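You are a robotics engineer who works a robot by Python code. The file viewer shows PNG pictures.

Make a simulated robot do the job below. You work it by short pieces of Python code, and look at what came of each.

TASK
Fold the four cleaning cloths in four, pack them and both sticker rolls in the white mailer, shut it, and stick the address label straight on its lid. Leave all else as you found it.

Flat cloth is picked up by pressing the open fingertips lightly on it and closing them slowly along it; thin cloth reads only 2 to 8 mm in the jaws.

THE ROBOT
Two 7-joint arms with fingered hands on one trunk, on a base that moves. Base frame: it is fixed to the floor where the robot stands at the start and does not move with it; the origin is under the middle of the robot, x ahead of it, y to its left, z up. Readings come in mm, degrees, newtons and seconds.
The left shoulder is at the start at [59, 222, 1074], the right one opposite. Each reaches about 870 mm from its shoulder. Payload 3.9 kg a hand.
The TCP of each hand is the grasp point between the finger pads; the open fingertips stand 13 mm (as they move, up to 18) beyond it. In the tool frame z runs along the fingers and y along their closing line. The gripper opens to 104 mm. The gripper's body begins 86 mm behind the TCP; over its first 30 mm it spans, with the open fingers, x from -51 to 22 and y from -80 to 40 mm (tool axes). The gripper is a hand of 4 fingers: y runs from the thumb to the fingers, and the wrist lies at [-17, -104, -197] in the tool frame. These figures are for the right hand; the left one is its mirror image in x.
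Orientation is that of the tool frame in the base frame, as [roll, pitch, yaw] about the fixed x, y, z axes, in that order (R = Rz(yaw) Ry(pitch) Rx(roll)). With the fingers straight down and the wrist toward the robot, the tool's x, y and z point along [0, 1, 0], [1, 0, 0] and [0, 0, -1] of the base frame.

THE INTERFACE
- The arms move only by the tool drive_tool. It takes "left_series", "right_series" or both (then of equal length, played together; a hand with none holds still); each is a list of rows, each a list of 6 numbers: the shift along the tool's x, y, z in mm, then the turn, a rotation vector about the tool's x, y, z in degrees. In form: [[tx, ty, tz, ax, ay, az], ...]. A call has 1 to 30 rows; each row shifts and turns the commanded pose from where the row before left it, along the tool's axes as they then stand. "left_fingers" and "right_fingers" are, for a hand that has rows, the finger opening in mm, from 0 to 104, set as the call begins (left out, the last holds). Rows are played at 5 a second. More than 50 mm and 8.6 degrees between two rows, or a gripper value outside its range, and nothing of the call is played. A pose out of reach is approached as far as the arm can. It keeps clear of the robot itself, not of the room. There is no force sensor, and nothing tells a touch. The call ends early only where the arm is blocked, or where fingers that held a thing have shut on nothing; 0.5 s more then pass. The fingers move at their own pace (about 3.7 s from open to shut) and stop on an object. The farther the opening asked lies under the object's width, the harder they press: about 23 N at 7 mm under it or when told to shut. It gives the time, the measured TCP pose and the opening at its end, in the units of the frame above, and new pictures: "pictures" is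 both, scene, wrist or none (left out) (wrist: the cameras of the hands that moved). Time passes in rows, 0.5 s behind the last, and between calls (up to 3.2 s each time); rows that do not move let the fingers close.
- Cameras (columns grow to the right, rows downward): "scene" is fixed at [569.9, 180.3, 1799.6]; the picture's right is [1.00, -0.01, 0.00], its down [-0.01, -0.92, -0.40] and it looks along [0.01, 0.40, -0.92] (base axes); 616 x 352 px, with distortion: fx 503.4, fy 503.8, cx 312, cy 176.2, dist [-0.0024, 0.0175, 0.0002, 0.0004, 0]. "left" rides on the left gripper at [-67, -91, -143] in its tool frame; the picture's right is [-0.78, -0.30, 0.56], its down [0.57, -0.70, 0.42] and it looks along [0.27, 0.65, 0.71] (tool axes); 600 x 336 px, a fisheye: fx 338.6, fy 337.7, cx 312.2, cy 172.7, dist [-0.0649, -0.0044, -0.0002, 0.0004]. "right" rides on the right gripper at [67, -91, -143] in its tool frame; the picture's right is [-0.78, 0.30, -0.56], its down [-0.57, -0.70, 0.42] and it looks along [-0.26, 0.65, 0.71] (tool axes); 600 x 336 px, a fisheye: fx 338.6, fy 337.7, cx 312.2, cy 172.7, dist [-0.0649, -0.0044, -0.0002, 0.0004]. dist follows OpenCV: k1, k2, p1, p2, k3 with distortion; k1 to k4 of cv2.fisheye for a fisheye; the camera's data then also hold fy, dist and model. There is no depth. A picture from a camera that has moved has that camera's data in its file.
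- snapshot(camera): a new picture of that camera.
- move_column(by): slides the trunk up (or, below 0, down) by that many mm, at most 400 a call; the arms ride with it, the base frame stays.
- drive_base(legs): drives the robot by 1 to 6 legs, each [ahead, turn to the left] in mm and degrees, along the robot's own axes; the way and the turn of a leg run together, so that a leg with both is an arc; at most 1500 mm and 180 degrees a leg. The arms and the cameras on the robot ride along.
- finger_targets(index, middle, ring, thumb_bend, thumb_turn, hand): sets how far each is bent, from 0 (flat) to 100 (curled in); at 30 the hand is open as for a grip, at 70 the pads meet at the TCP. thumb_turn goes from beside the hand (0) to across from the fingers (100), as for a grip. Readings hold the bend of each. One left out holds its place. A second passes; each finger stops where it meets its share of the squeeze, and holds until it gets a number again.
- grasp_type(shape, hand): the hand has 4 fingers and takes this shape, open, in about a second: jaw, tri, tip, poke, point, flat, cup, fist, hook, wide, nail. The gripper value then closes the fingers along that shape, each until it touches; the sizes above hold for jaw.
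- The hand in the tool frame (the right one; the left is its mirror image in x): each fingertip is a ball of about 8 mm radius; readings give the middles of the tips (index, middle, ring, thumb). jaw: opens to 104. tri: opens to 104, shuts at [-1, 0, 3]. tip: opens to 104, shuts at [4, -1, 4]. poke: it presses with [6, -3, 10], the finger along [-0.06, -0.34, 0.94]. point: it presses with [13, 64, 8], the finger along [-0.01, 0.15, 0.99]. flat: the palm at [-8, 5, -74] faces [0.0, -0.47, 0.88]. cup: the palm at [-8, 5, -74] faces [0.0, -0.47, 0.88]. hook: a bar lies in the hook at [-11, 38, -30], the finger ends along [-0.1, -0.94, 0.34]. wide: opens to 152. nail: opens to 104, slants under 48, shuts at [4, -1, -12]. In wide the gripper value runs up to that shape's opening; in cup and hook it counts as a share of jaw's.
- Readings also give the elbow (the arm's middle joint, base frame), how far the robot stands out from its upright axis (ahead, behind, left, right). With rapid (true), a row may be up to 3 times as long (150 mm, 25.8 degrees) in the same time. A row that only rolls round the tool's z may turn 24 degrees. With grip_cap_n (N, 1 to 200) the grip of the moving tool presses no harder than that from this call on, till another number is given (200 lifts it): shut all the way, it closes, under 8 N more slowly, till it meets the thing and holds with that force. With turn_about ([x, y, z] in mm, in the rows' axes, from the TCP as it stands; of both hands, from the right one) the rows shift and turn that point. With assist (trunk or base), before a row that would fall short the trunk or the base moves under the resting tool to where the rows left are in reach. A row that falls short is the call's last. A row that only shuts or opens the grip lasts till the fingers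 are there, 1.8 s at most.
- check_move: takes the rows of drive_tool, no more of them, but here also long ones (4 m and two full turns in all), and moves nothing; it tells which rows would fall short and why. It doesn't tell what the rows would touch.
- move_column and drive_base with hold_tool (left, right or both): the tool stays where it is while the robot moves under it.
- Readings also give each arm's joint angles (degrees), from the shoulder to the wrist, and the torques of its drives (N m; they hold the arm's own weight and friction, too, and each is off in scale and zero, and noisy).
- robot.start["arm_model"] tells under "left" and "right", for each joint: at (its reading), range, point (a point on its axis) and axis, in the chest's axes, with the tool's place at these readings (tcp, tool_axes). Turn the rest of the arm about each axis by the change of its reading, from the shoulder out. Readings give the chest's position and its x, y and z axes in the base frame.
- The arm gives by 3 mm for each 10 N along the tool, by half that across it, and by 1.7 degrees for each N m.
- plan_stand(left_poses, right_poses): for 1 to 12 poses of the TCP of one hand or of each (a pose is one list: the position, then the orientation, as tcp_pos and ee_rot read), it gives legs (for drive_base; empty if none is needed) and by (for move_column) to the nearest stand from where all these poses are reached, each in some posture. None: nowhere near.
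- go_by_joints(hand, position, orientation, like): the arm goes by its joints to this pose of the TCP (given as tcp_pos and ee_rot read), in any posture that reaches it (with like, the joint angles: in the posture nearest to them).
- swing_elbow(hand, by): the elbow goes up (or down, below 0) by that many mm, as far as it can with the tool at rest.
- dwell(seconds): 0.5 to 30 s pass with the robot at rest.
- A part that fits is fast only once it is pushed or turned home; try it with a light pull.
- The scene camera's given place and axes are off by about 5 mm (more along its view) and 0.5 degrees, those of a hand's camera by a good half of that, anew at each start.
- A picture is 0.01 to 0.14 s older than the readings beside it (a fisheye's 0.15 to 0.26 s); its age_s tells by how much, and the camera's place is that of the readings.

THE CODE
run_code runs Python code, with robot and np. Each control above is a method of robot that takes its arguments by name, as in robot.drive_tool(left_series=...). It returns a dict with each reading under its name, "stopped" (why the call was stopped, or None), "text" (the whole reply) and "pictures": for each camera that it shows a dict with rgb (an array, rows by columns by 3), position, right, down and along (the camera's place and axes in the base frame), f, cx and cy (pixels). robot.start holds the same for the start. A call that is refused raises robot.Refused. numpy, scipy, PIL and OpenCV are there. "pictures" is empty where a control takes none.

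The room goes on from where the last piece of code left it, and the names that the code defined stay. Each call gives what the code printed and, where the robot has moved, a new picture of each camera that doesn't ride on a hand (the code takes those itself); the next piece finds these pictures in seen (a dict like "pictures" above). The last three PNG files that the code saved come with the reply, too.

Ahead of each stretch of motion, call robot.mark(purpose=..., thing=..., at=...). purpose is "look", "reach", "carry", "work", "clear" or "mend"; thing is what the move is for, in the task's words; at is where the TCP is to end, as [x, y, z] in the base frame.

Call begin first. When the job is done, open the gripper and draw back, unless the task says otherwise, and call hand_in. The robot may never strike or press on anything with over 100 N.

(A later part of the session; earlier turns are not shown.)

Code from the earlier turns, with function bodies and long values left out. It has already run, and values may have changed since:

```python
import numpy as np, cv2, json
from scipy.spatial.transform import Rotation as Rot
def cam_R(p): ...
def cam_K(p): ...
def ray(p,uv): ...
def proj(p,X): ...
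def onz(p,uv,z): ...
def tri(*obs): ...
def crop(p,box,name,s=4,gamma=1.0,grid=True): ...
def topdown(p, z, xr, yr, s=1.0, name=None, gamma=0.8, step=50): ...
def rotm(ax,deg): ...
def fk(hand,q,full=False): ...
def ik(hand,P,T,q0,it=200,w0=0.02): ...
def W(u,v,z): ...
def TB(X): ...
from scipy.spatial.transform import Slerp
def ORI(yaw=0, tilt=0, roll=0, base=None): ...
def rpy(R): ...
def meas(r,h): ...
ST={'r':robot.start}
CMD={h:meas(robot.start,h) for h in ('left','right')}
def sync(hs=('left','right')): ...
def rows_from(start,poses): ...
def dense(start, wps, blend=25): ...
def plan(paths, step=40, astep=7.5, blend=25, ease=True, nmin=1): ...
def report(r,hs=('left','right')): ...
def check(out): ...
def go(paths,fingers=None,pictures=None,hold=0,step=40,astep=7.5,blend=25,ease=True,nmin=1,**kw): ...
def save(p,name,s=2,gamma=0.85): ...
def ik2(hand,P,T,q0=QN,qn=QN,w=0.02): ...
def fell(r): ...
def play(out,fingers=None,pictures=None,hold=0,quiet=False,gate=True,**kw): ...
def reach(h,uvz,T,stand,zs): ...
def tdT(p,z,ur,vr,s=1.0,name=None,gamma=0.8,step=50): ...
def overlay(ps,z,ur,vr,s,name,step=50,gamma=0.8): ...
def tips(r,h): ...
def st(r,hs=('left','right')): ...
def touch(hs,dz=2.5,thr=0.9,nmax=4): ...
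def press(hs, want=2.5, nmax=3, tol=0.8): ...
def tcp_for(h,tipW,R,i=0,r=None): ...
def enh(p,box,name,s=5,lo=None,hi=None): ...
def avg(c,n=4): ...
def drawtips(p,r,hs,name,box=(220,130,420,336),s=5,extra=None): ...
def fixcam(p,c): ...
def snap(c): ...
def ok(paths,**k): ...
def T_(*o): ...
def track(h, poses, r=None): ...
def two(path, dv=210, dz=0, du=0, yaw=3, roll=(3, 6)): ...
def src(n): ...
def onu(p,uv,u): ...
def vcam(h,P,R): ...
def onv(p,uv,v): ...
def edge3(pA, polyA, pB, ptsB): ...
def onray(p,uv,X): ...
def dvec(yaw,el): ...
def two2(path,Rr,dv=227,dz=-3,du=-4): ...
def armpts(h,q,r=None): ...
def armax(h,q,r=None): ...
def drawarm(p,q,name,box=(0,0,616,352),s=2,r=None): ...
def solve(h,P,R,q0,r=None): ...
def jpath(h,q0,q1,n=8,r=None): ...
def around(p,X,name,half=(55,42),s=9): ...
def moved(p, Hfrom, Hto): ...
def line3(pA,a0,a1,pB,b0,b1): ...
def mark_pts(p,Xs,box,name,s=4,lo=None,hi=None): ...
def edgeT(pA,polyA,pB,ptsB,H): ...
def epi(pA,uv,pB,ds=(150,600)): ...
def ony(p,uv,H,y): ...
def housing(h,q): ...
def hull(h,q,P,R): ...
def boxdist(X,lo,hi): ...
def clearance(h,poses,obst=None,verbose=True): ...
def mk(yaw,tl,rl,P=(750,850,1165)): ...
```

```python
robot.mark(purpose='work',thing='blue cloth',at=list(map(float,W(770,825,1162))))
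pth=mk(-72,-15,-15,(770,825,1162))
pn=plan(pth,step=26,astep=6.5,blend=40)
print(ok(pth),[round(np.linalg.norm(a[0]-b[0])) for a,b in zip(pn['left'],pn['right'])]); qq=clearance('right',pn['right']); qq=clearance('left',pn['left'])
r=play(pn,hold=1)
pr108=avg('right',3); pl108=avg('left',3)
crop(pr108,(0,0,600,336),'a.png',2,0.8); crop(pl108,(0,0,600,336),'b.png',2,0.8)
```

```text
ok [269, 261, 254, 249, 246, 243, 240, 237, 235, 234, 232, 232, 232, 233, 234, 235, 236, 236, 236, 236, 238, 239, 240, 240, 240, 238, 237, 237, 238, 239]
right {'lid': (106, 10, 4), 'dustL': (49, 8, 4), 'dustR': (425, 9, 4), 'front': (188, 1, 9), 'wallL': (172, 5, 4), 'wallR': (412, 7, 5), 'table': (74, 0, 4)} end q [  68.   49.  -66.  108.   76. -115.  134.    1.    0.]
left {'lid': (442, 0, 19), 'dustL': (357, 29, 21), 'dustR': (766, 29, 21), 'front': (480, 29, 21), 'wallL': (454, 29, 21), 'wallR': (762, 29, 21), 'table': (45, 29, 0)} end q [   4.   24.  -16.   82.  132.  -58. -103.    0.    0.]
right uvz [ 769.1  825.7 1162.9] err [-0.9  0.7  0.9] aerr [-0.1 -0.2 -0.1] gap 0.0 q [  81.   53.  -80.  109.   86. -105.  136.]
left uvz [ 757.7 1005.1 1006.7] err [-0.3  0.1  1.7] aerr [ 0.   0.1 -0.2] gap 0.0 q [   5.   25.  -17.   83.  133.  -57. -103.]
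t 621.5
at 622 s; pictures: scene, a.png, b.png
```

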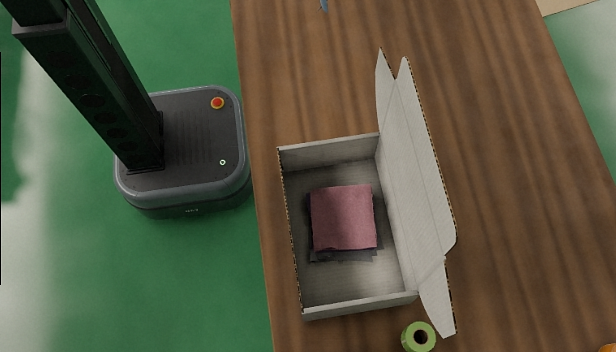

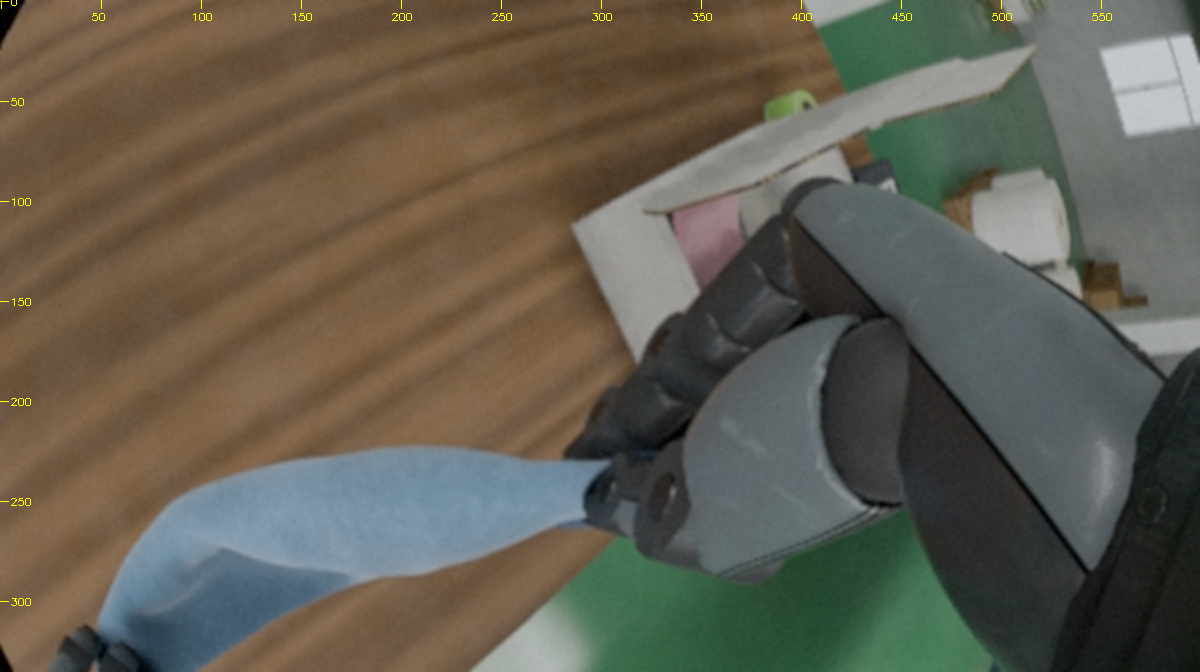

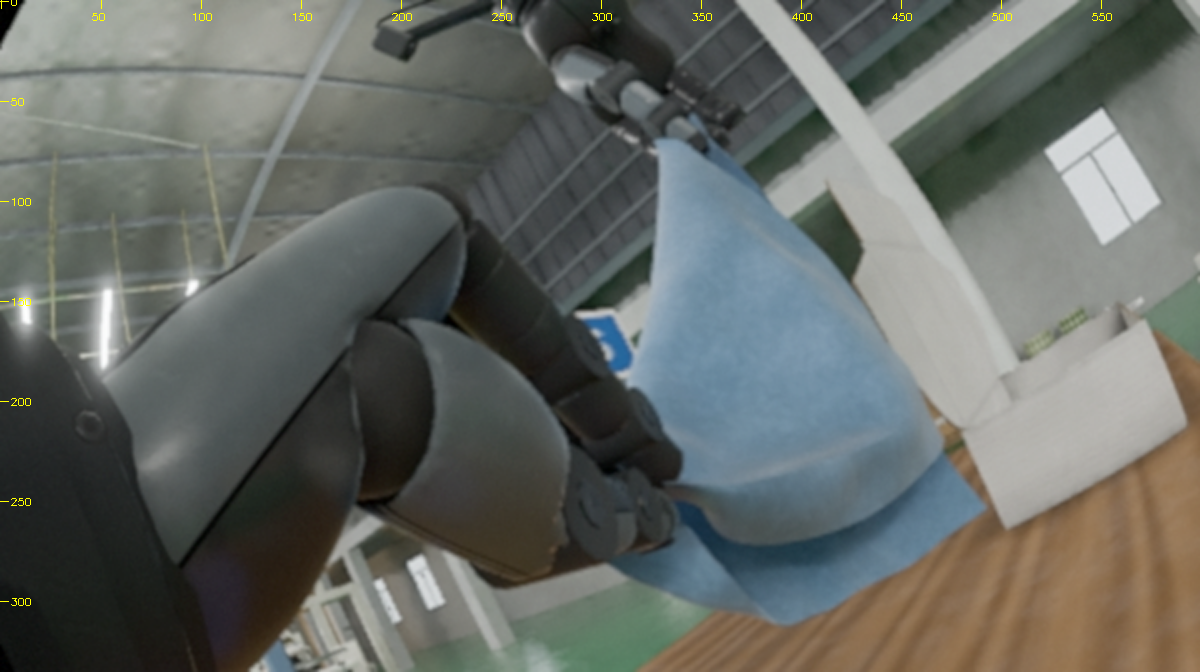

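```python
r=play({'left':[]},fingers={'left':28},hold=4,quiet=True)
pth={'left':[(W(735,1045,1005),ORI(-42,48,-28)),(W(690,1030,985),ORI(8,0,-72))]}
pn=plan(pth,step=26,astep=7.5); print(ok(pth)); qq=clearance('left',pn['left'])
r=play(pn,hold=3)
pr109=avg('right',3); pl109=avg('left',3); ps109=avg('scene',3)
crop(pr109,(0,0,600,336),'a.png',2,0.8); crop(pl109,(0,0,600,336),'b.png',2,0.8); enh(ps109,(270,0,380,70),'c.png',9)
```

```text
ok
left {'lid': (455, 0, 21), 'dustL': (365, 0, 21), 'dustR': (774, 0, 21), 'front': (486, 0, 21), 'wallL': (462, 0, 21), 'wallR': (769, 0, 21), 'table': (51, 0, 0)} end q [ -6.  49. -36. 108. 151.  -6. -38.   0.   0.]
left uvz [ 689.7 1030.9  986.3] err [-0.3  0.9  1.3] aerr [0.1 0.2 0. ] gap 29.1 q [ -6.  49. -36. 110. 144.  -5. -32.]
t 627.3
at 628 s; pictures: scene, a.png, b.png, c.png
```

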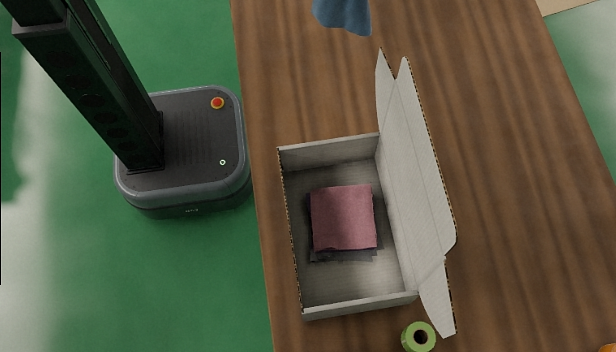

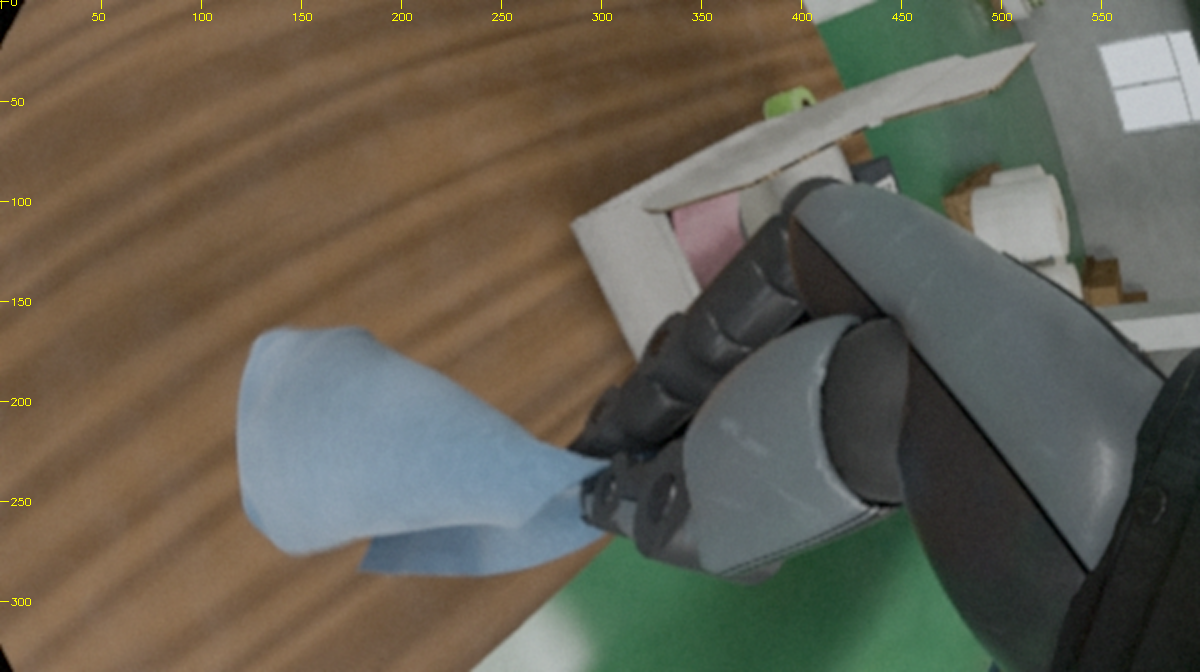

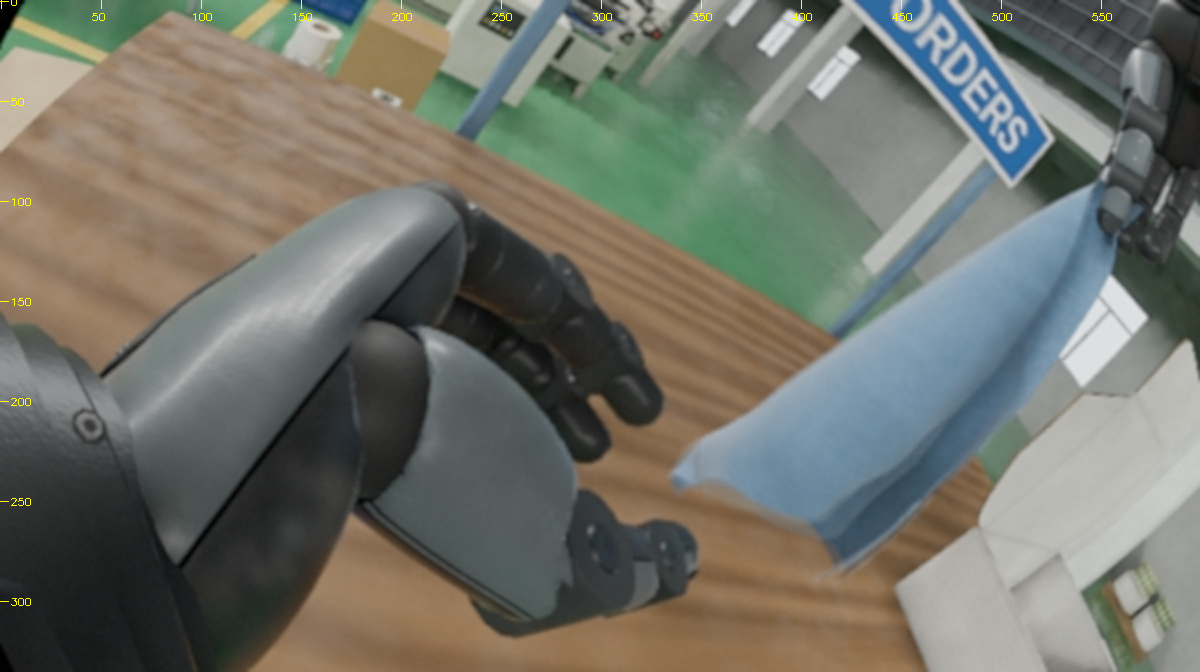

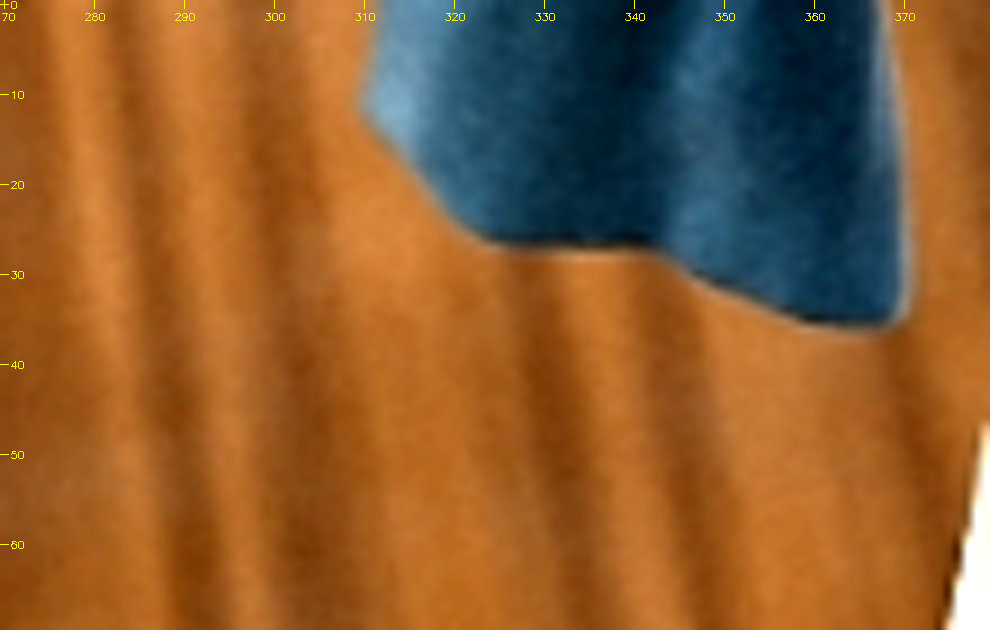

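```python
pr110=avg('right',4); pl110=avg('left',4)
enh(pl110,(325,190,495,310),'a.png',7,40,210); enh(pr110,(130,230,310,310),'b.png',6,40,210)
D=T_((pl110,(408,290)),(pr110,(179,286)))
```

```text
[705.  876.4 930.8] [[-0.1, -0.1], [0.1, 0.0]] dist to right 246 to left 165
at 632 s; pictures: a.png, b.png
```

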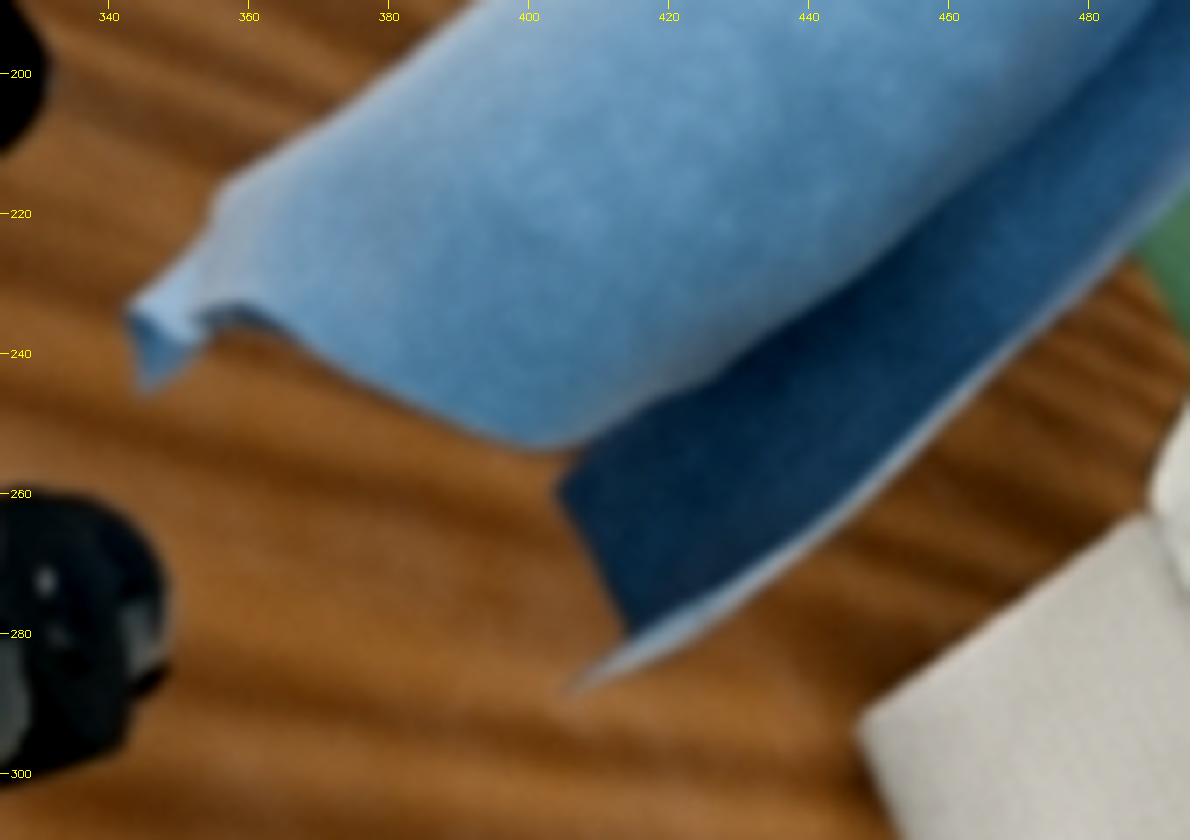

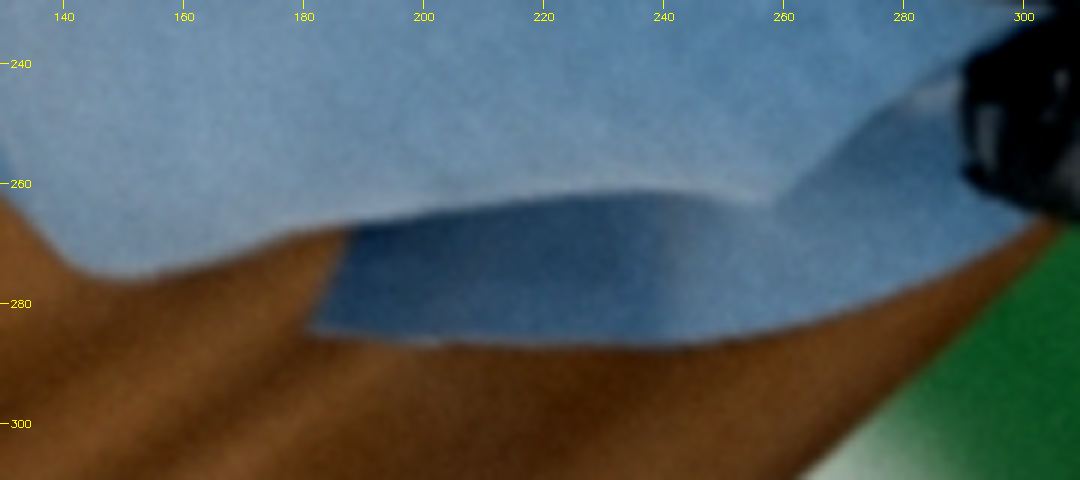

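```python
D=T_((pl110,(405,288.5)),(pr110,(180,285)))
HL=meas(ST['r'],'left'); print(TB(pl110['position']))
print('top edge'); edgeT(pr110,[(180,285),(200,286.5),(240,287),(270,282),(295,270)],pl110,[(415,284),(428,277),(445,264),(465,245),(490,221)],HL)
print('side edge'); edgeT(pl110,[(405,288.5),(414,280),(409,270),(404,260),(408,253)],pr110,[(182,281),(185,274),(188,268)],HL)
ps110=avg('scene',3); enh(ps110,(290,0,380,50),'c.png',11)
print(proj(ps110,D))
for a,b in [((414,280),(310,12)),((404,260),(323,26)),((414,280),(315,17)),((404,260),(343,27))]:
    X,e=tri((pl110,a),(ps110,b)); print(a,b,TB(X),e)
```

```text
[706.5 875.8 929.3] [[1.7, 1.0], [-1.6, -0.5]] dist to right 247 to left 166
[ 583.8 1132.3 1095.3]
top edge
(415, 284) [182. 285.] [707.1 874.  939. ] tool [ -4.   -4.6 164.7] 0.3
(428, 277) [189. 286.] [706.8 869.2 952.5] tool [-18.3  -5.6 165. ] 0.3
(445, 264) [196. 286.] [709.1 865.2 972.2] tool [-38.4  -4.  162.9] 0.5
(465, 245) [205. 287.] [713.2 861.  997.3] tool [-63.7  -0.5 159.5] 0.3
(490, 221) [220. 287.] [ 717.9  855.3 1028.4] tool [-95.3   3.2 155.9] 0.3
side edge
(182, 281) [414. 280.] [711.5 871.2 938.4] tool [ -4.5  -0.6 168. ] 2.5
(185, 274) [414. 280.] [714.9 862.9 934.2] tool [ -3.2   1.6 177.6] 4.1
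(188, 268) [414. 280.] [717.6 855.4 930. ] tool [ -1.7   3.3 186.3] 6.1
[[306.9   6.2]]
(414, 280) (310, 12) [714.2 859.8 930.4] [[0.8, 3.6], [1.5, -0.9]]
(404, 260) (323, 26) [746.2 836.9 912.6] [[2.0, 10.0], [4.4, -3.2]]
(414, 280) (315, 17) [721.9 848.6 924.1] [[0.3, 1.6], [0.7, -0.4]]
(404, 260) (343, 27) [773.9 821.2 906.8] [[-0.8, -4.7], [-2.2, 1.6]]
at 633 s; pictures: c.png
```

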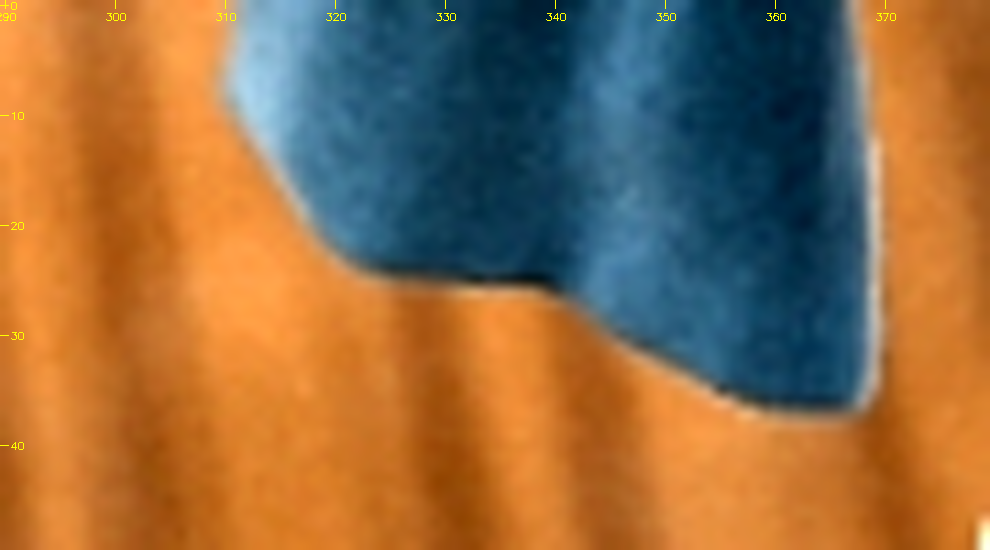

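```python
Rq=ORI(26,0,-78); Pk=W(713.4,859.2,942); pre=Pk-Rq[:,2]*50
pth={'left':[(pre-Rq[:,2]*45+np.array([0,0,3.]),ORI(20,0,-76)),(pre,Rq),(Pk,Rq)]}
pn=plan(pth,step=24,astep=6); print(ok(pth)); qq=clearance('left',pn['left']); print(qq[::2].round())
pth2={'left':pth['left']+[(W(705,935,975),ORI(6,-4,-62)),(W(680,985,1035),ORI(-2,-6,-34)),(W(655,1000,1079),ORI(0,-8,-4))]}
pn2=plan(pth2,step=24,astep=6); print(ok(pth2)); qq=track('left',pn2['left']); print(qq[len(pn['left'])::2].round())
```

```text
ok
left {'lid': (318, 8, 22), 'dustL': (232, 8, 22), 'dustR': (631, 8, 22), 'front': (321, 8, 22), 'wallL': (304, 8, 22), 'wallR': (615, 8, 22), 'table': (47, 8, 0)} end q [-19.  -7. -24.  88. 123.  -9. -55.   0.   0.]
[[ -8.  46. -36. 109. 143.  -4. -33.   0.   0.]
 [-13.  33. -35. 108. 138.  -0. -39.   0.   0.]
 [-20.  16. -31. 103. 131.  -2. -45.   0.   0.]
 [-22.  -0. -26.  95. 125.  -7. -52.   0.   0.]
 [-19.  -7. -24.  88. 123.  -9. -55.   0.   0.]]
left hand would fall short: row 12, 13, 14, 15, 16, 17 (row 12: joint 3, 5 at its end (1 is at the shoulder); short by 8.0 mm and 
[[  -1.   26.  -45.  100.  144.   13.  -45.    0.    0.]
 [  17.   45.  -58.  106.  164.   17.  -45.    0.    0.]
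 [  49.   56.  -87.  116.  164.   30.  -27.    5.    3.]
 [  91.   47. -124.  123.  164.   41.   -3.   15.    7.]
 [ 123.   13. -145.  127.  164.   46.   33.   28.   11.]
 [ 151.  -23. -146.  130.  164.   44.   74.   27.    8.]
 [ 167.  -23. -137.  132.  164.   31.   81.   43.    6.]]
at 633 s; pictures: scene
```

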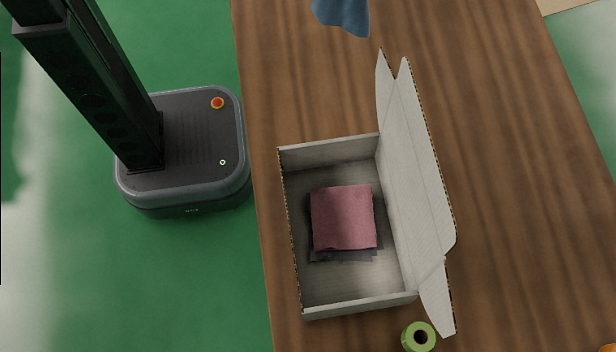

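```python
for mid in ([(W(705,920,965),ORI(14,-18,-62)),(W(680,980,1030),ORI(-6,-20,-30))],[(W(705,920,965),ORI(22,-15,-50)),(W(680,980,1030),ORI(8,-14,-20))],[(W(705,920,965),ORI(-10,-10,-72)),(W(680,980,1030),ORI(-20,-16,-32))],[(W(705,920,965),ORI(26,0,-45)),(W(680,980,1030),ORI(16,-4,-14))]):
    pth2={'left':pth['left']+mid+[(W(655,1000,1079),ORI(0,-8,-4))]}
    pn2=plan(pth2,step=24,astep=6); print(ok(pth2)); qq=track('left',pn2['left']); print(qq[len(pn['left'])::3].round(),qq[-1].round())
```

```text
left hand would fall short: row 16, 17, 18, 19 (row 16: joint 3, 5 at its end (1 is at the shoulder); short by 16.0 mm and 7.0 deg
[[   1.   25.  -46.   99.  151.   18.  -45.    0.    0.]
 [  49.   49.  -89.  109.  164.   33.  -11.    9.    5.]
 [  98.   32. -133.  115.  164.   36.   28.    7.    3.]
 [ 118.   20. -144.  119.  164.   27.   40.    0.    0.]
 [ 143.  -10. -147.  127.  164.   31.   64.   16.    3.]
 [ 170.  -23. -135.  132.  164.   27.   82.   43.    6.]] [ 170.  -23. -135.  132.  164.   27.   82.   43.    6.]
left hand would fall short: row 9, 10, 11, 12, 13, 14, 15, 16, 17, 18 (row 9: joint 5 at its end (1 is at the shoulder); short by 
[[  -4.   19.  -43.   99.  145.   19.  -50.    0.    0.]
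 [  24.   41.  -64.  109.  164.   43.  -44.   30.   12.]
 [  52.   51.  -81.  119.  164.   53.  -46.  105.   35.]
 [  58.   57.  -75.  132.  164.   67.  -65.  198.   56.]
 [  -8.    2.  -19.  130.  164.   92. -155.   60.   15.]] [ -15.  -10.  -21.  134.  164.   93. -172.    1.    0.]
ok
[[  -3.   20.  -41.   94.  138.    4.  -40.    0.    0.]
 [  20.   41.  -60.   95.  155.    0.  -30.    0.    0.]
 [  45.   52.  -82.  100.  162.   -1.  -22.    0.    0.]
 [  81.   51. -115.  110.  164.   10.   -7.    0.    0.]
 [ 111.   35. -137.  117.  164.   14.   10.    0.    0.]
 [ 142.   -6. -147.  128.  164.   32.   54.   14.    3.]
 [ 170.  -23. -135.  132.  164.   27.   82.   43.    6.]] [ 170.  -23. -135.  132.  164.   27.   82.   43.    6.]
left hand would fall short: row 10, 11, 12, 13, 14, 15, 16, 17 (row 10: joint 5 at its end (1 is at the shoulder); short by 9.0 mm
[[  -9.   15.  -40.  100.  139.   20.  -55.    0.    0.]
 [  -0.   26.  -45.  111.  160.   45.  -72.    0.    0.]
 [  -5.   21.  -35.  120.  164.   62. -104.   35.    9.]
 [ -17.   -4.  -24.  125.  163.   76. -145.    0.    0.]
 [ -16.   -9.  -21.  133.  164.   91. -169.    1.    0.]] [ -15.  -10.  -21.  134.  164.   93. -172.    1.    0.]
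at 633 s; pictures: scene
```

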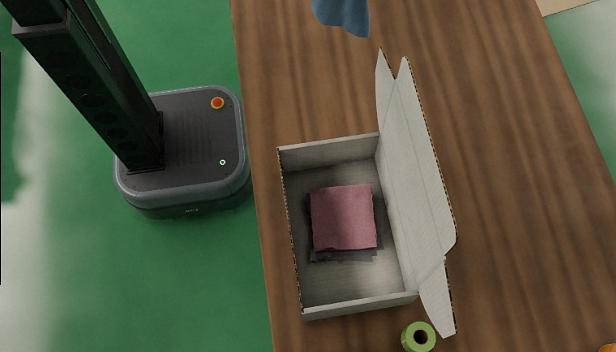

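```python
def track_from(h,q,start,poses):
    r=ST['r']; C=np.array(r['chest position']); A=np.array(r['chest axes']); qs=[]; prev=start; q=np.array(q,float)
    for P,R in poses:
        sl=Slerp([0,1],Rot.from_matrix([prev[1],R]))
        for s in (0.34,0.67,1):
            q,e,ea=ik(h,A@(prev[0]+(P-prev[0])*s-C),A@sl(s).as_matrix(),q,it=6,w0=0)
        prev=(P,R); qs.append(np.r_[q,e,ea])
    return np.array(qs)
def plan_from(h,start,wps,**k):
    old=CMD[h]; CMD[h]=start
    try: return plan({h:wps},**k)[h]
    finally: CMD[h]=old
Rq=ORI(26,-4,-78); pre=Pk-Rq[:,2]*60; print(TB(pre))
q0=np.array(ST['r']['left_joint angles'])
for like in ([-20,0,-24,95,30,-5,40],[-30,0,-10,95,60,-15,10],[0,10,-50,95,20,15,60],[-20,0,-24,95,-50,9,120],[-35,0,0,95,70,-25,0]):
    q1,e,ea=solve('left',pre,Rq,like)
    wps=[(Pk,Rq),(W(705,925,965),ORI(14,-8,-60)),(W(680,980,1030),ORI(4,-10,-30)),(W(655,1000,1079),ORI(0,-8,-4))]
    qq=track_from('left',q1,(pre,Rq),plan_from('left',(pre,Rq),wps,step=24,astep=6))
    print(q1.round(),round(e,1)); print(qq[2::4].round(),qq[-1].round())
```

```text
[688.5 912.3 954.4]
[-27.  -1. -36.  97.  33.   3.  40.] 0.0
[[-23.  -9. -34.  90.  30.  -1.  36.   0.   0.]
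 [-25.  -7. -28. 109.  15. -38.  39.   0.   0.]
 [-19.  -4. -31. 121.   0. -66.  40.   0.   0.]
 [-11.  -1. -40. 127. -15. -88.  37.   0.   0.]] [ -8.   0. -43. 127. -21. -96.  35.   0.   0.]
[-28.  -3. -30. 102.  70.  -6.   1.] 0.0
[[-26. -15. -26.  94.  60. -11.   0.   0.   0.]
 [-30. -23. -21. 110.  18. -45.  19.   0.   0.]
 [-26. -22. -26. 120.  -5. -68.  22.   0.   0.]
 [-20. -18. -37. 124. -25. -84.  21.   0.   0.]] [-18. -16. -41. 124. -32. -90.  20.   0.   0.]
[-27.  -2. -36.  95.  19.   5.  52.] 0.0
[[-23.  -9. -34.  88.  17.   2.  49.   0.   0.]
 [-21.   1. -33. 109.  11. -34.  52.   0.   0.]
 [-15.   7. -35. 122.   3. -64.  51.   0.   0.]
 [ -5.  10. -42. 128.  -8. -89.  48.   0.   0.]] [ -1.  10. -46. 129. -13. -98.  46.   0.   0.]
[-31. -15. -24.  82. -50.  19. 108.] 0.0
[[-25. -20. -23.  75. -50.  16. 105.   0.   0.]
 [  2.  35. -59. 103. -27. -24. 131.   0.   0.]
 [ 25.  54. -73. 124.   3. -48. 114.   0.   0.]
 [ 41.  55. -78. 136.  19. -76. 102.   0.   0.]] [ 46.  53. -80. 138.  23. -86.  98.   0.   0.]
[-33. -14. -21. 102.  75. -18. -13.] 0.0
[[-28. -20. -21.  95.  64. -17.  -9.   0.   0.]
 [-30. -23. -21. 110.  18. -45.  19.   0.   0.]
 [-26. -22. -26. 120.  -5. -68.  22.   0.   0.]
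 [-20. -18. -37. 124. -25. -84.  21.   0.   0.]] [-18. -16. -41. 124. -32. -90.  20.   0.   0.]
at 633 s; pictures: none, as the robot has not moved
```

```python
Rq=ORI(26,-2,-78); pre=Pk-Rq[:,2]*68; print(TB(pre))
q1,e,ea=solve('left',pre,Rq,[-15,10,-50,92,-10,12,90]); print(q1.round())
jpath('left',q0,q1)
wps=[(Pk,Rq),(W(705,925,965),ORI(14,-8,-60)),(W(680,980,1030),ORI(4,-10,-30)),(W(655,1000,1079),ORI(0,-8,-4))]
qq=track_from('left',q1,(pre,Rq),plan_from('left',(pre,Rq),wps,step=24,astep=6)); print(qq[2::4].round(),qq[-1].round())
```

```text
[684.7 919.2 956.1]
[-29.  -5. -33.  89. -12.  11.  79.]
0.0 tcp [ 690. 1031.  987.] hand u max 748.0 z min 960.0 wrist [ 560. 1206. 1033.] elbow [ 325. 1400. 1207.]
0.12 tcp [ 693. 1029.  957.] hand u max 753.0 z min 929.0 wrist [ 554. 1196. 1006.] elbow [ 309. 1374. 1184.]
0.25 tcp [ 697. 1026.  934.] hand u max 758.0 z min 905.0 wrist [ 548. 1184.  986.] elbow [ 292. 1347. 1166.]
0.38 tcp [ 699. 1021.  920.] hand u max 761.0 z min 891.0 wrist [ 541. 1169.  971.] elbow [ 276. 1316. 1152.]
0.5 tcp [ 700. 1012.  914.] hand u max 762.0 z min 885.0 wrist [ 533. 1152.  963.] elbow [ 260. 1284. 1142.]
0.62 tcp [699. 999. 916.] hand u max 760.0 z min 887.0 wrist [ 525. 1132.  960.] elbow [ 245. 1250. 1136.]
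0.75 tcp [695. 979. 924.] hand u max 756.0 z min 896.0 wrist [ 517. 1108.  963.] elbow [ 232. 1216. 1135.]
0.88 tcp [691. 952. 938.] hand u max 751.0 z min 910.0 wrist [ 511. 1080.  971.] elbow [ 221. 1180. 1138.]
1.0 tcp [685. 919. 956.] hand u max 745.0 z min 928.0 wrist [ 506. 1050.  984.] elbow [ 214. 1145. 1144.]
[[-23. -14. -31.  79. -12.  12.  74.   0.   0.]
 [-14.  16. -42. 104.  -5. -22.  86.   0.   0.]
 [ -4.  31. -47. 121.   4. -52.  81.   0.   0.]
 [  8.  35. -52. 131.   7. -80.  75.   0.   0.]] [ 16.  33. -57. 134.   6. -97.  71.   0.   0.]
at 633 s; pictures: none, as the robot has not moved
```

```python
robot.mark(purpose='reach',thing='blue cloth',at=list(map(float,Pk)))
r=robot.go_by_joints(hand='left',position=list(map(float,pre)),orientation=list(map(float,rpy(Rq))),like=list(map(float,q1)))
ST['r']=r; print(r['stopped']); CMD['left']=(pre,Rq); report(r,['left','right'])
pr111=avg('right',4); pl111=avg('left',4); HL=meas(r,'left')
drawtips(pl111,r,['left'],'a.png',(270,160,470,336),5); enh(pr111,(60,220,310,336),'b.png',5,30,210)
print(proj(pl111,D),proj(pr111,D))
```

```text
None
left uvz [685.4 921.3 952.3] err [ 0.7  2.1 -3.8] aerr [0.4 0.7 0.6] gap 29.1 q [-29.  -3. -27. 102.  82.  -8. -12.]
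right uvz [ 769.   825.9 1163. ] err [-1.   0.9  1. ] aerr [-0.1 -0.2 -0.1] gap 0.0 q [  80.   53.  -81.  109.   85. -105.  136.]
t 636.8
[[344.7 268.1]] [[178.4 284.4]]
at 637 s; pictures: scene, a.png, b.png
```

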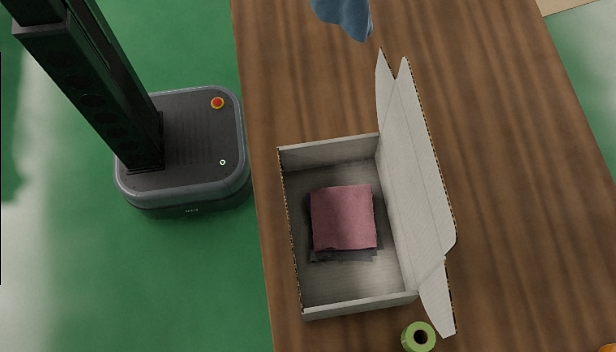

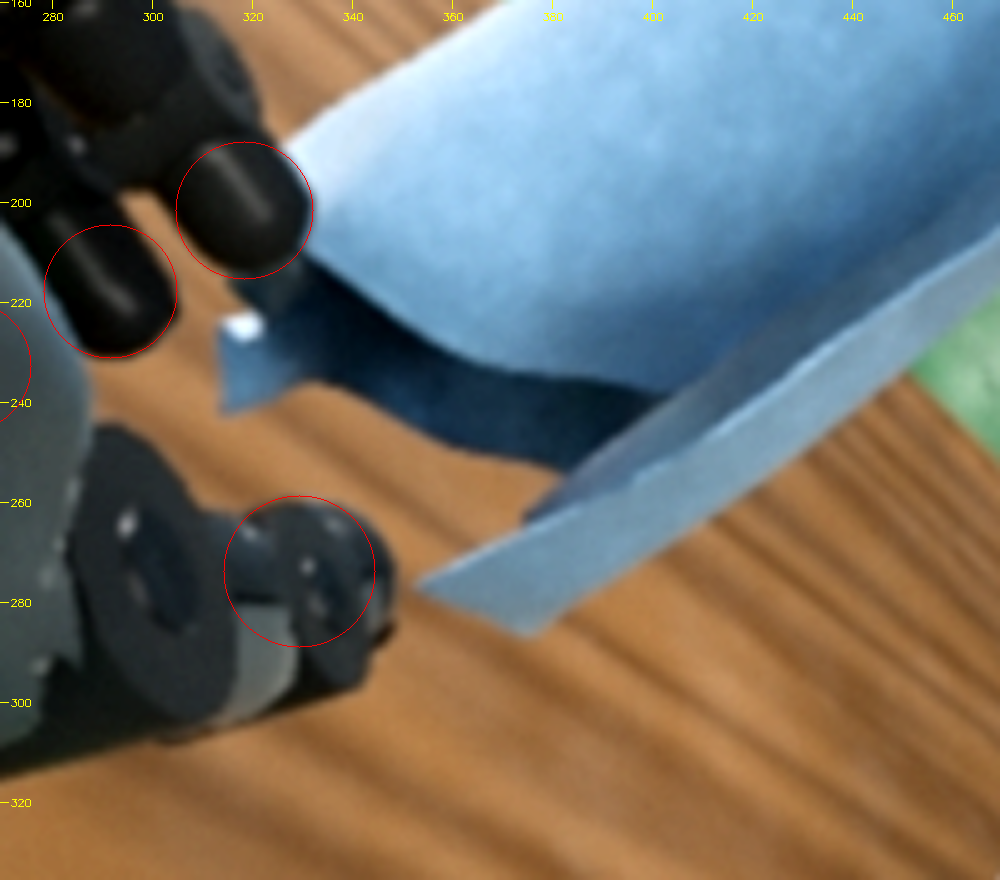

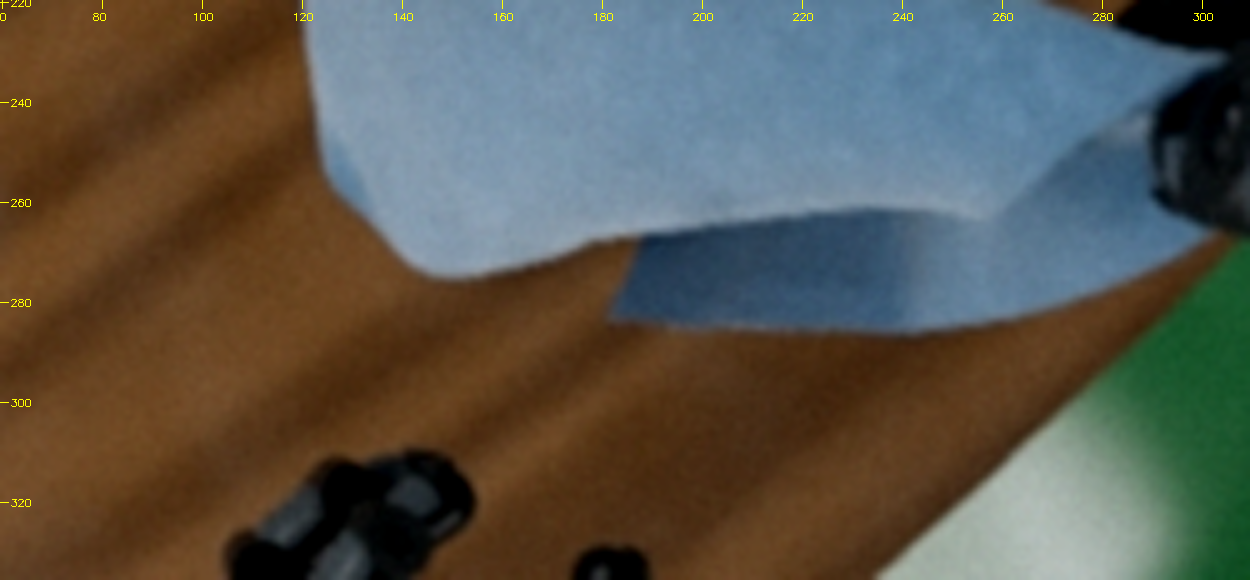

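```python
for o in [((pl111,(352,277)),(pr111,(181,284))),((pl111,(352,277)),(pl110,(405,288.5)))]:
    X,e=tri(*o); print(TB(X),((X-HL[0])@HL[1]).round(),e)
print('top'); edgeT(pr111,[(181,284),(200,285),(240,286),(270,281),(295,270)],pl111,[(362,270),(378,261),(400,251),(430,232)],HL)
print([ony(pl111,(376,287),HL,y) for y in (-8,-4,0,4,8)])
print([ony(pl111,(352,277),HL,y) for y in (-12,-8,-4,0,4)])
T_((pl111,(376,287)),(pl110,(414,280)))
for mid in ([(W(705,925,965),ORI(14,-8,-60)),(W(680,980,1030),ORI(4,-10,-30))],[(W(715,935,965),ORI(0,-10,-66)),(W(700,990,1030),ORI(-8,-12,-32))]):
    pth2={'left':[(Pk,Rq)]+mid+[(W(665,1000,1079),ORI(0,-8,-4))]}
    pn2=plan(pth2,step=24,astep=6); print(ok(pth2)); qq=track('left',pn2['left']); print(qq[3::3].round(),qq[-1].round())
```

```text
[703.4 870.8 928.8] [11. -6. 57.] [[-2.6, -2.0], [1.9, -0.2]]
[718.5 855.4 915.3] [20.  2. 80.] [[-0.7, 0.5], [0.5, -0.5]]
top
(362, 270) [186. 284.] [703.8 868.3 938.1] tool [ 1.9 -6.8 57.4] 0.7
(378, 261) [191. 285.] [705.1 865.6 950.5] tool [-10.8  -7.3  57.7] 0.0
(400, 251) [198. 285.] [705.9 861.3 966. ] tool [-26.8  -9.2  58.3] 0.3
(430, 232) [208. 285.] [708.8 856.7 988.6] tool [-50.   -9.6  58.7] 0.0
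[array([ 12.,  -8., 101.]), array([ 16.,  -4., 113.]), array([ 20.,  -0., 125.]), array([ 23.,   4., 137.]), array([ 27.,   8., 149.])]
[array([  6., -12.,  47.]), array([10., -8., 57.]), array([14., -4., 67.]), array([18., -0., 76.]), array([21.,  4., 86.])]
[743.4 808.6 900.3] [[0.1, -0.0], [-0.0, 0.0]] dist to right 265 to left 137
left hand would fall short: row 3, 4, 5, 6, 7, 8, 9, 10, 11, 12, 13, 14 (row 3: the arm would meet the robot's body; short by 11.0
[[-28. -21. -21.  96.  56. -19.  -5.   0.   0.]
 [-29. -23. -20. 108.  23. -42.  17.   0.   0.]
 [-28. -23. -24. 116.   4. -58.  22.   0.   0.]
 [-23. -21. -28. 121. -10. -74.  22.   0.   0.]
 [-19. -18. -36. 123. -25. -85.  21.   0.   0.]] [-16. -17. -39. 123. -32. -90.  20.   0.   0.]
ok
[[-24. -14. -23.  94.  63. -16.  -3.   0.   0.]
 [-20. -12. -17. 101.  46. -41.  13.   0.   0.]
 [-15.  -6. -17. 109.  35. -57.  22.   0.   0.]
 [-11.  -2. -21. 116.  21. -71.  27.   0.   0.]
 [ -8.   1. -29. 123.   6. -83.  32.   0.   0.]
 [ -5.   3. -41. 126. -14. -94.  37.   0.   0.]] [ -4.   3. -43. 126. -17. -97.  38.   0.   0.]
at 637 s; pictures: scene
```

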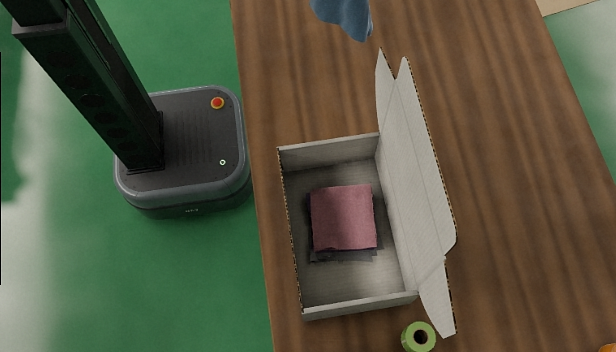

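```python
drawtips(pr111,ST['r'],['left'],'a.png',(95,270,215,336),10)
print([np.ravel(proj(pr111,W(*t))).round(1) for t in tips(ST['r'],'left')])
```

```text
[array([153.5, 317.1]), array([147.9, 314.7]), array([142.4, 314.9]), array([184.5, 330.7])]
at 637 s; pictures: a.png
```

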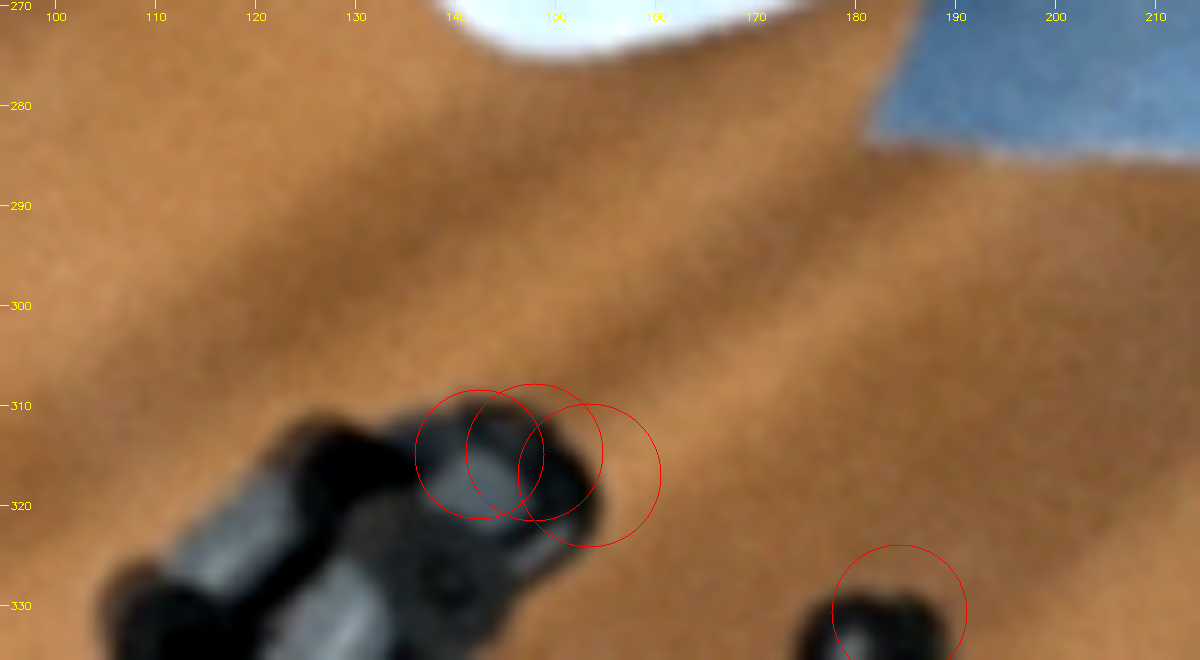

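```python
off=np.array([4.7,-3.4])
X,e=tri((pl111,(352,277)),(pr111,tuple(np.array([181,284])+off))); c=((X-HL[0])@HL[1]); print(TB(X),c.round(),e)
edgeT(pr111,np.array([(181,284),(200,285),(240,286),(270,281),(295,270)])+off,pl111,[(362,270),(378,261),(400,251)],HL)
edgeT(pl111,[(352,277),(376,287)],pr111,[tuple(np.array(p)+off) for p in [(183,278),(186,271),(188,267)]],HL)
```

```text
[704.4 866.  927.6] [12. -7. 62.] [[1.0, 0.8], [-0.7, 0.0]]
(362, 270) [186. 281.] [706.6 865.6 935.9] tool [ 3.2 -5.4 61.5] 0.2
(378, 261) [190. 281.] [708.2 863.2 948.4] tool [-9.6 -5.6 61.5] 0.5
(400, 251) [198. 281.] [708.6 858.7 964.5] tool [-26.2  -7.9  62.1] 0.2
(np.float64(187.7), np.float64(274.6)) [359. 280.] [707.7 858.4 926.1] tool [11.4 -7.2 70.4] 0.0
(np.float64(190.7), np.float64(267.6)) [365. 282.] [711.4 849.8 924. ] tool [11.4 -7.7 80. ] 0.0
(np.float64(192.7), np.float64(263.6)) [369. 284.] [713.5 844.5 922.9] tool [11.2 -8.2 85.8] 0.0
at 637 s; pictures: none, as the robot has not moved
```

```python
sync(['left']); Rq=HL[1]
Pq=HL[0]+HL[1]@np.array([-3.5,-6.5,75.]); print(TB(Pq))
pth={'left':[(Pq,Rq)]}; print(ok(pth))
r=go(pth,step=18,hold=1)
pl112=avg('left',3); pr112=avg('right',3); HL=meas(r,'left')
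drawtips(pl112,r,['left'],'a.png',(250,160,430,310),6); drawtips(pr112,r,['left'],'b.png',(120,230,260,336),8)
```

```text
[712.3 852.1 939.5]
ok
left uvz [712.3 851.8 940.3] err [ 0.  -0.3  0.8] aerr [ 0.1 -0.1  0.1] gap 29.1 q [-15.  -1. -38.  90.  86.   9.  -9.]
t 638.6
at 639 s; pictures: scene, a.png, b.png
```

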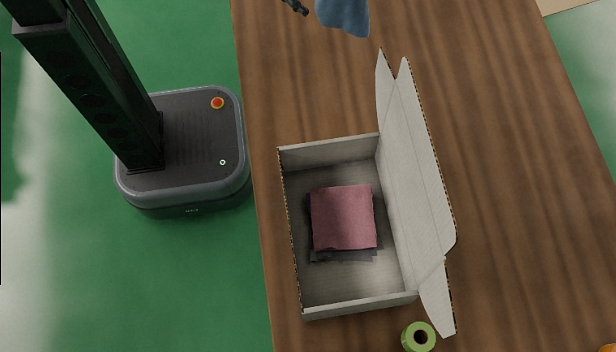

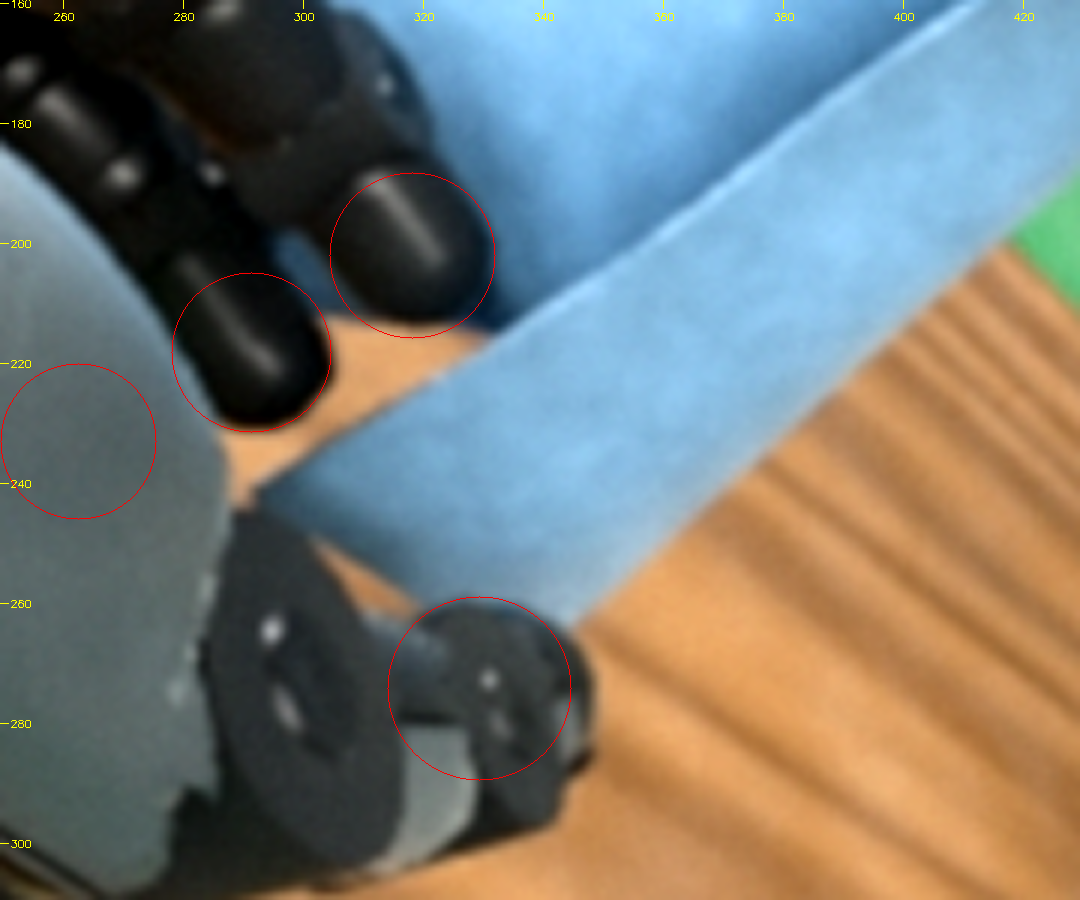

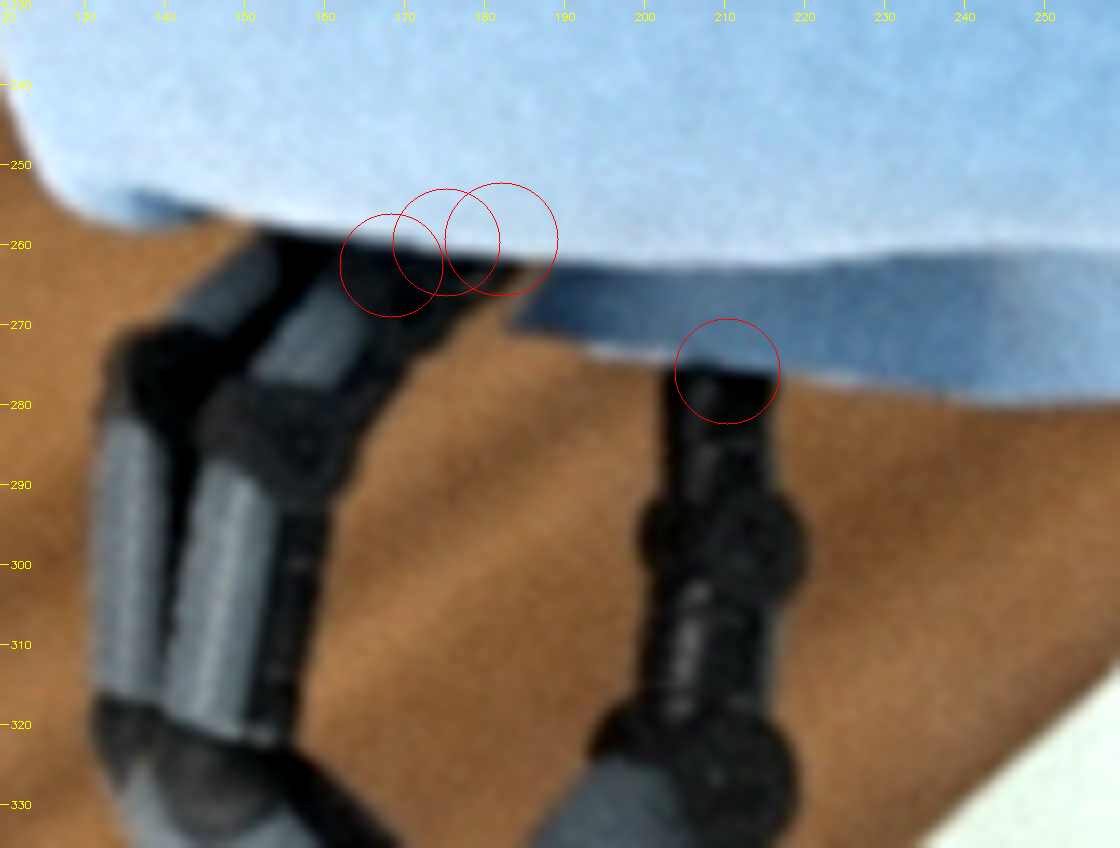

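```python
def cornerD(pl,pr,a,b,off=np.array([2.0,-1.5])):
    X,e=tri((pl,a),(pr,tuple(np.array(b)+off))); c=((X-HL[0])@HL[1]); print(TB(X),c.round(),e)
cornerD(pl112,pr112,(291,242),(182.5,270.5))
pl113=avg('left',2); pr113=avg('right',2)
enh(pl113,(250,160,430,310),'a.png',6); enh(pr113,(120,230,260,336),'b.png',8)
print([ony(pl112,(291,242),HL,y) for y in (-4,0,4,8)])
```

```text
[715.7 857.2 926.5] [14.  6. -0.] [[-0.7, -0.4], [0.4, -0.1]]
[array([  6.,  -4., -14.]), array([ 9.,  0., -8.]), array([12.,  4., -3.]), array([16.,  8.,  3.])]
at 639 s; pictures: a.png, b.png
```

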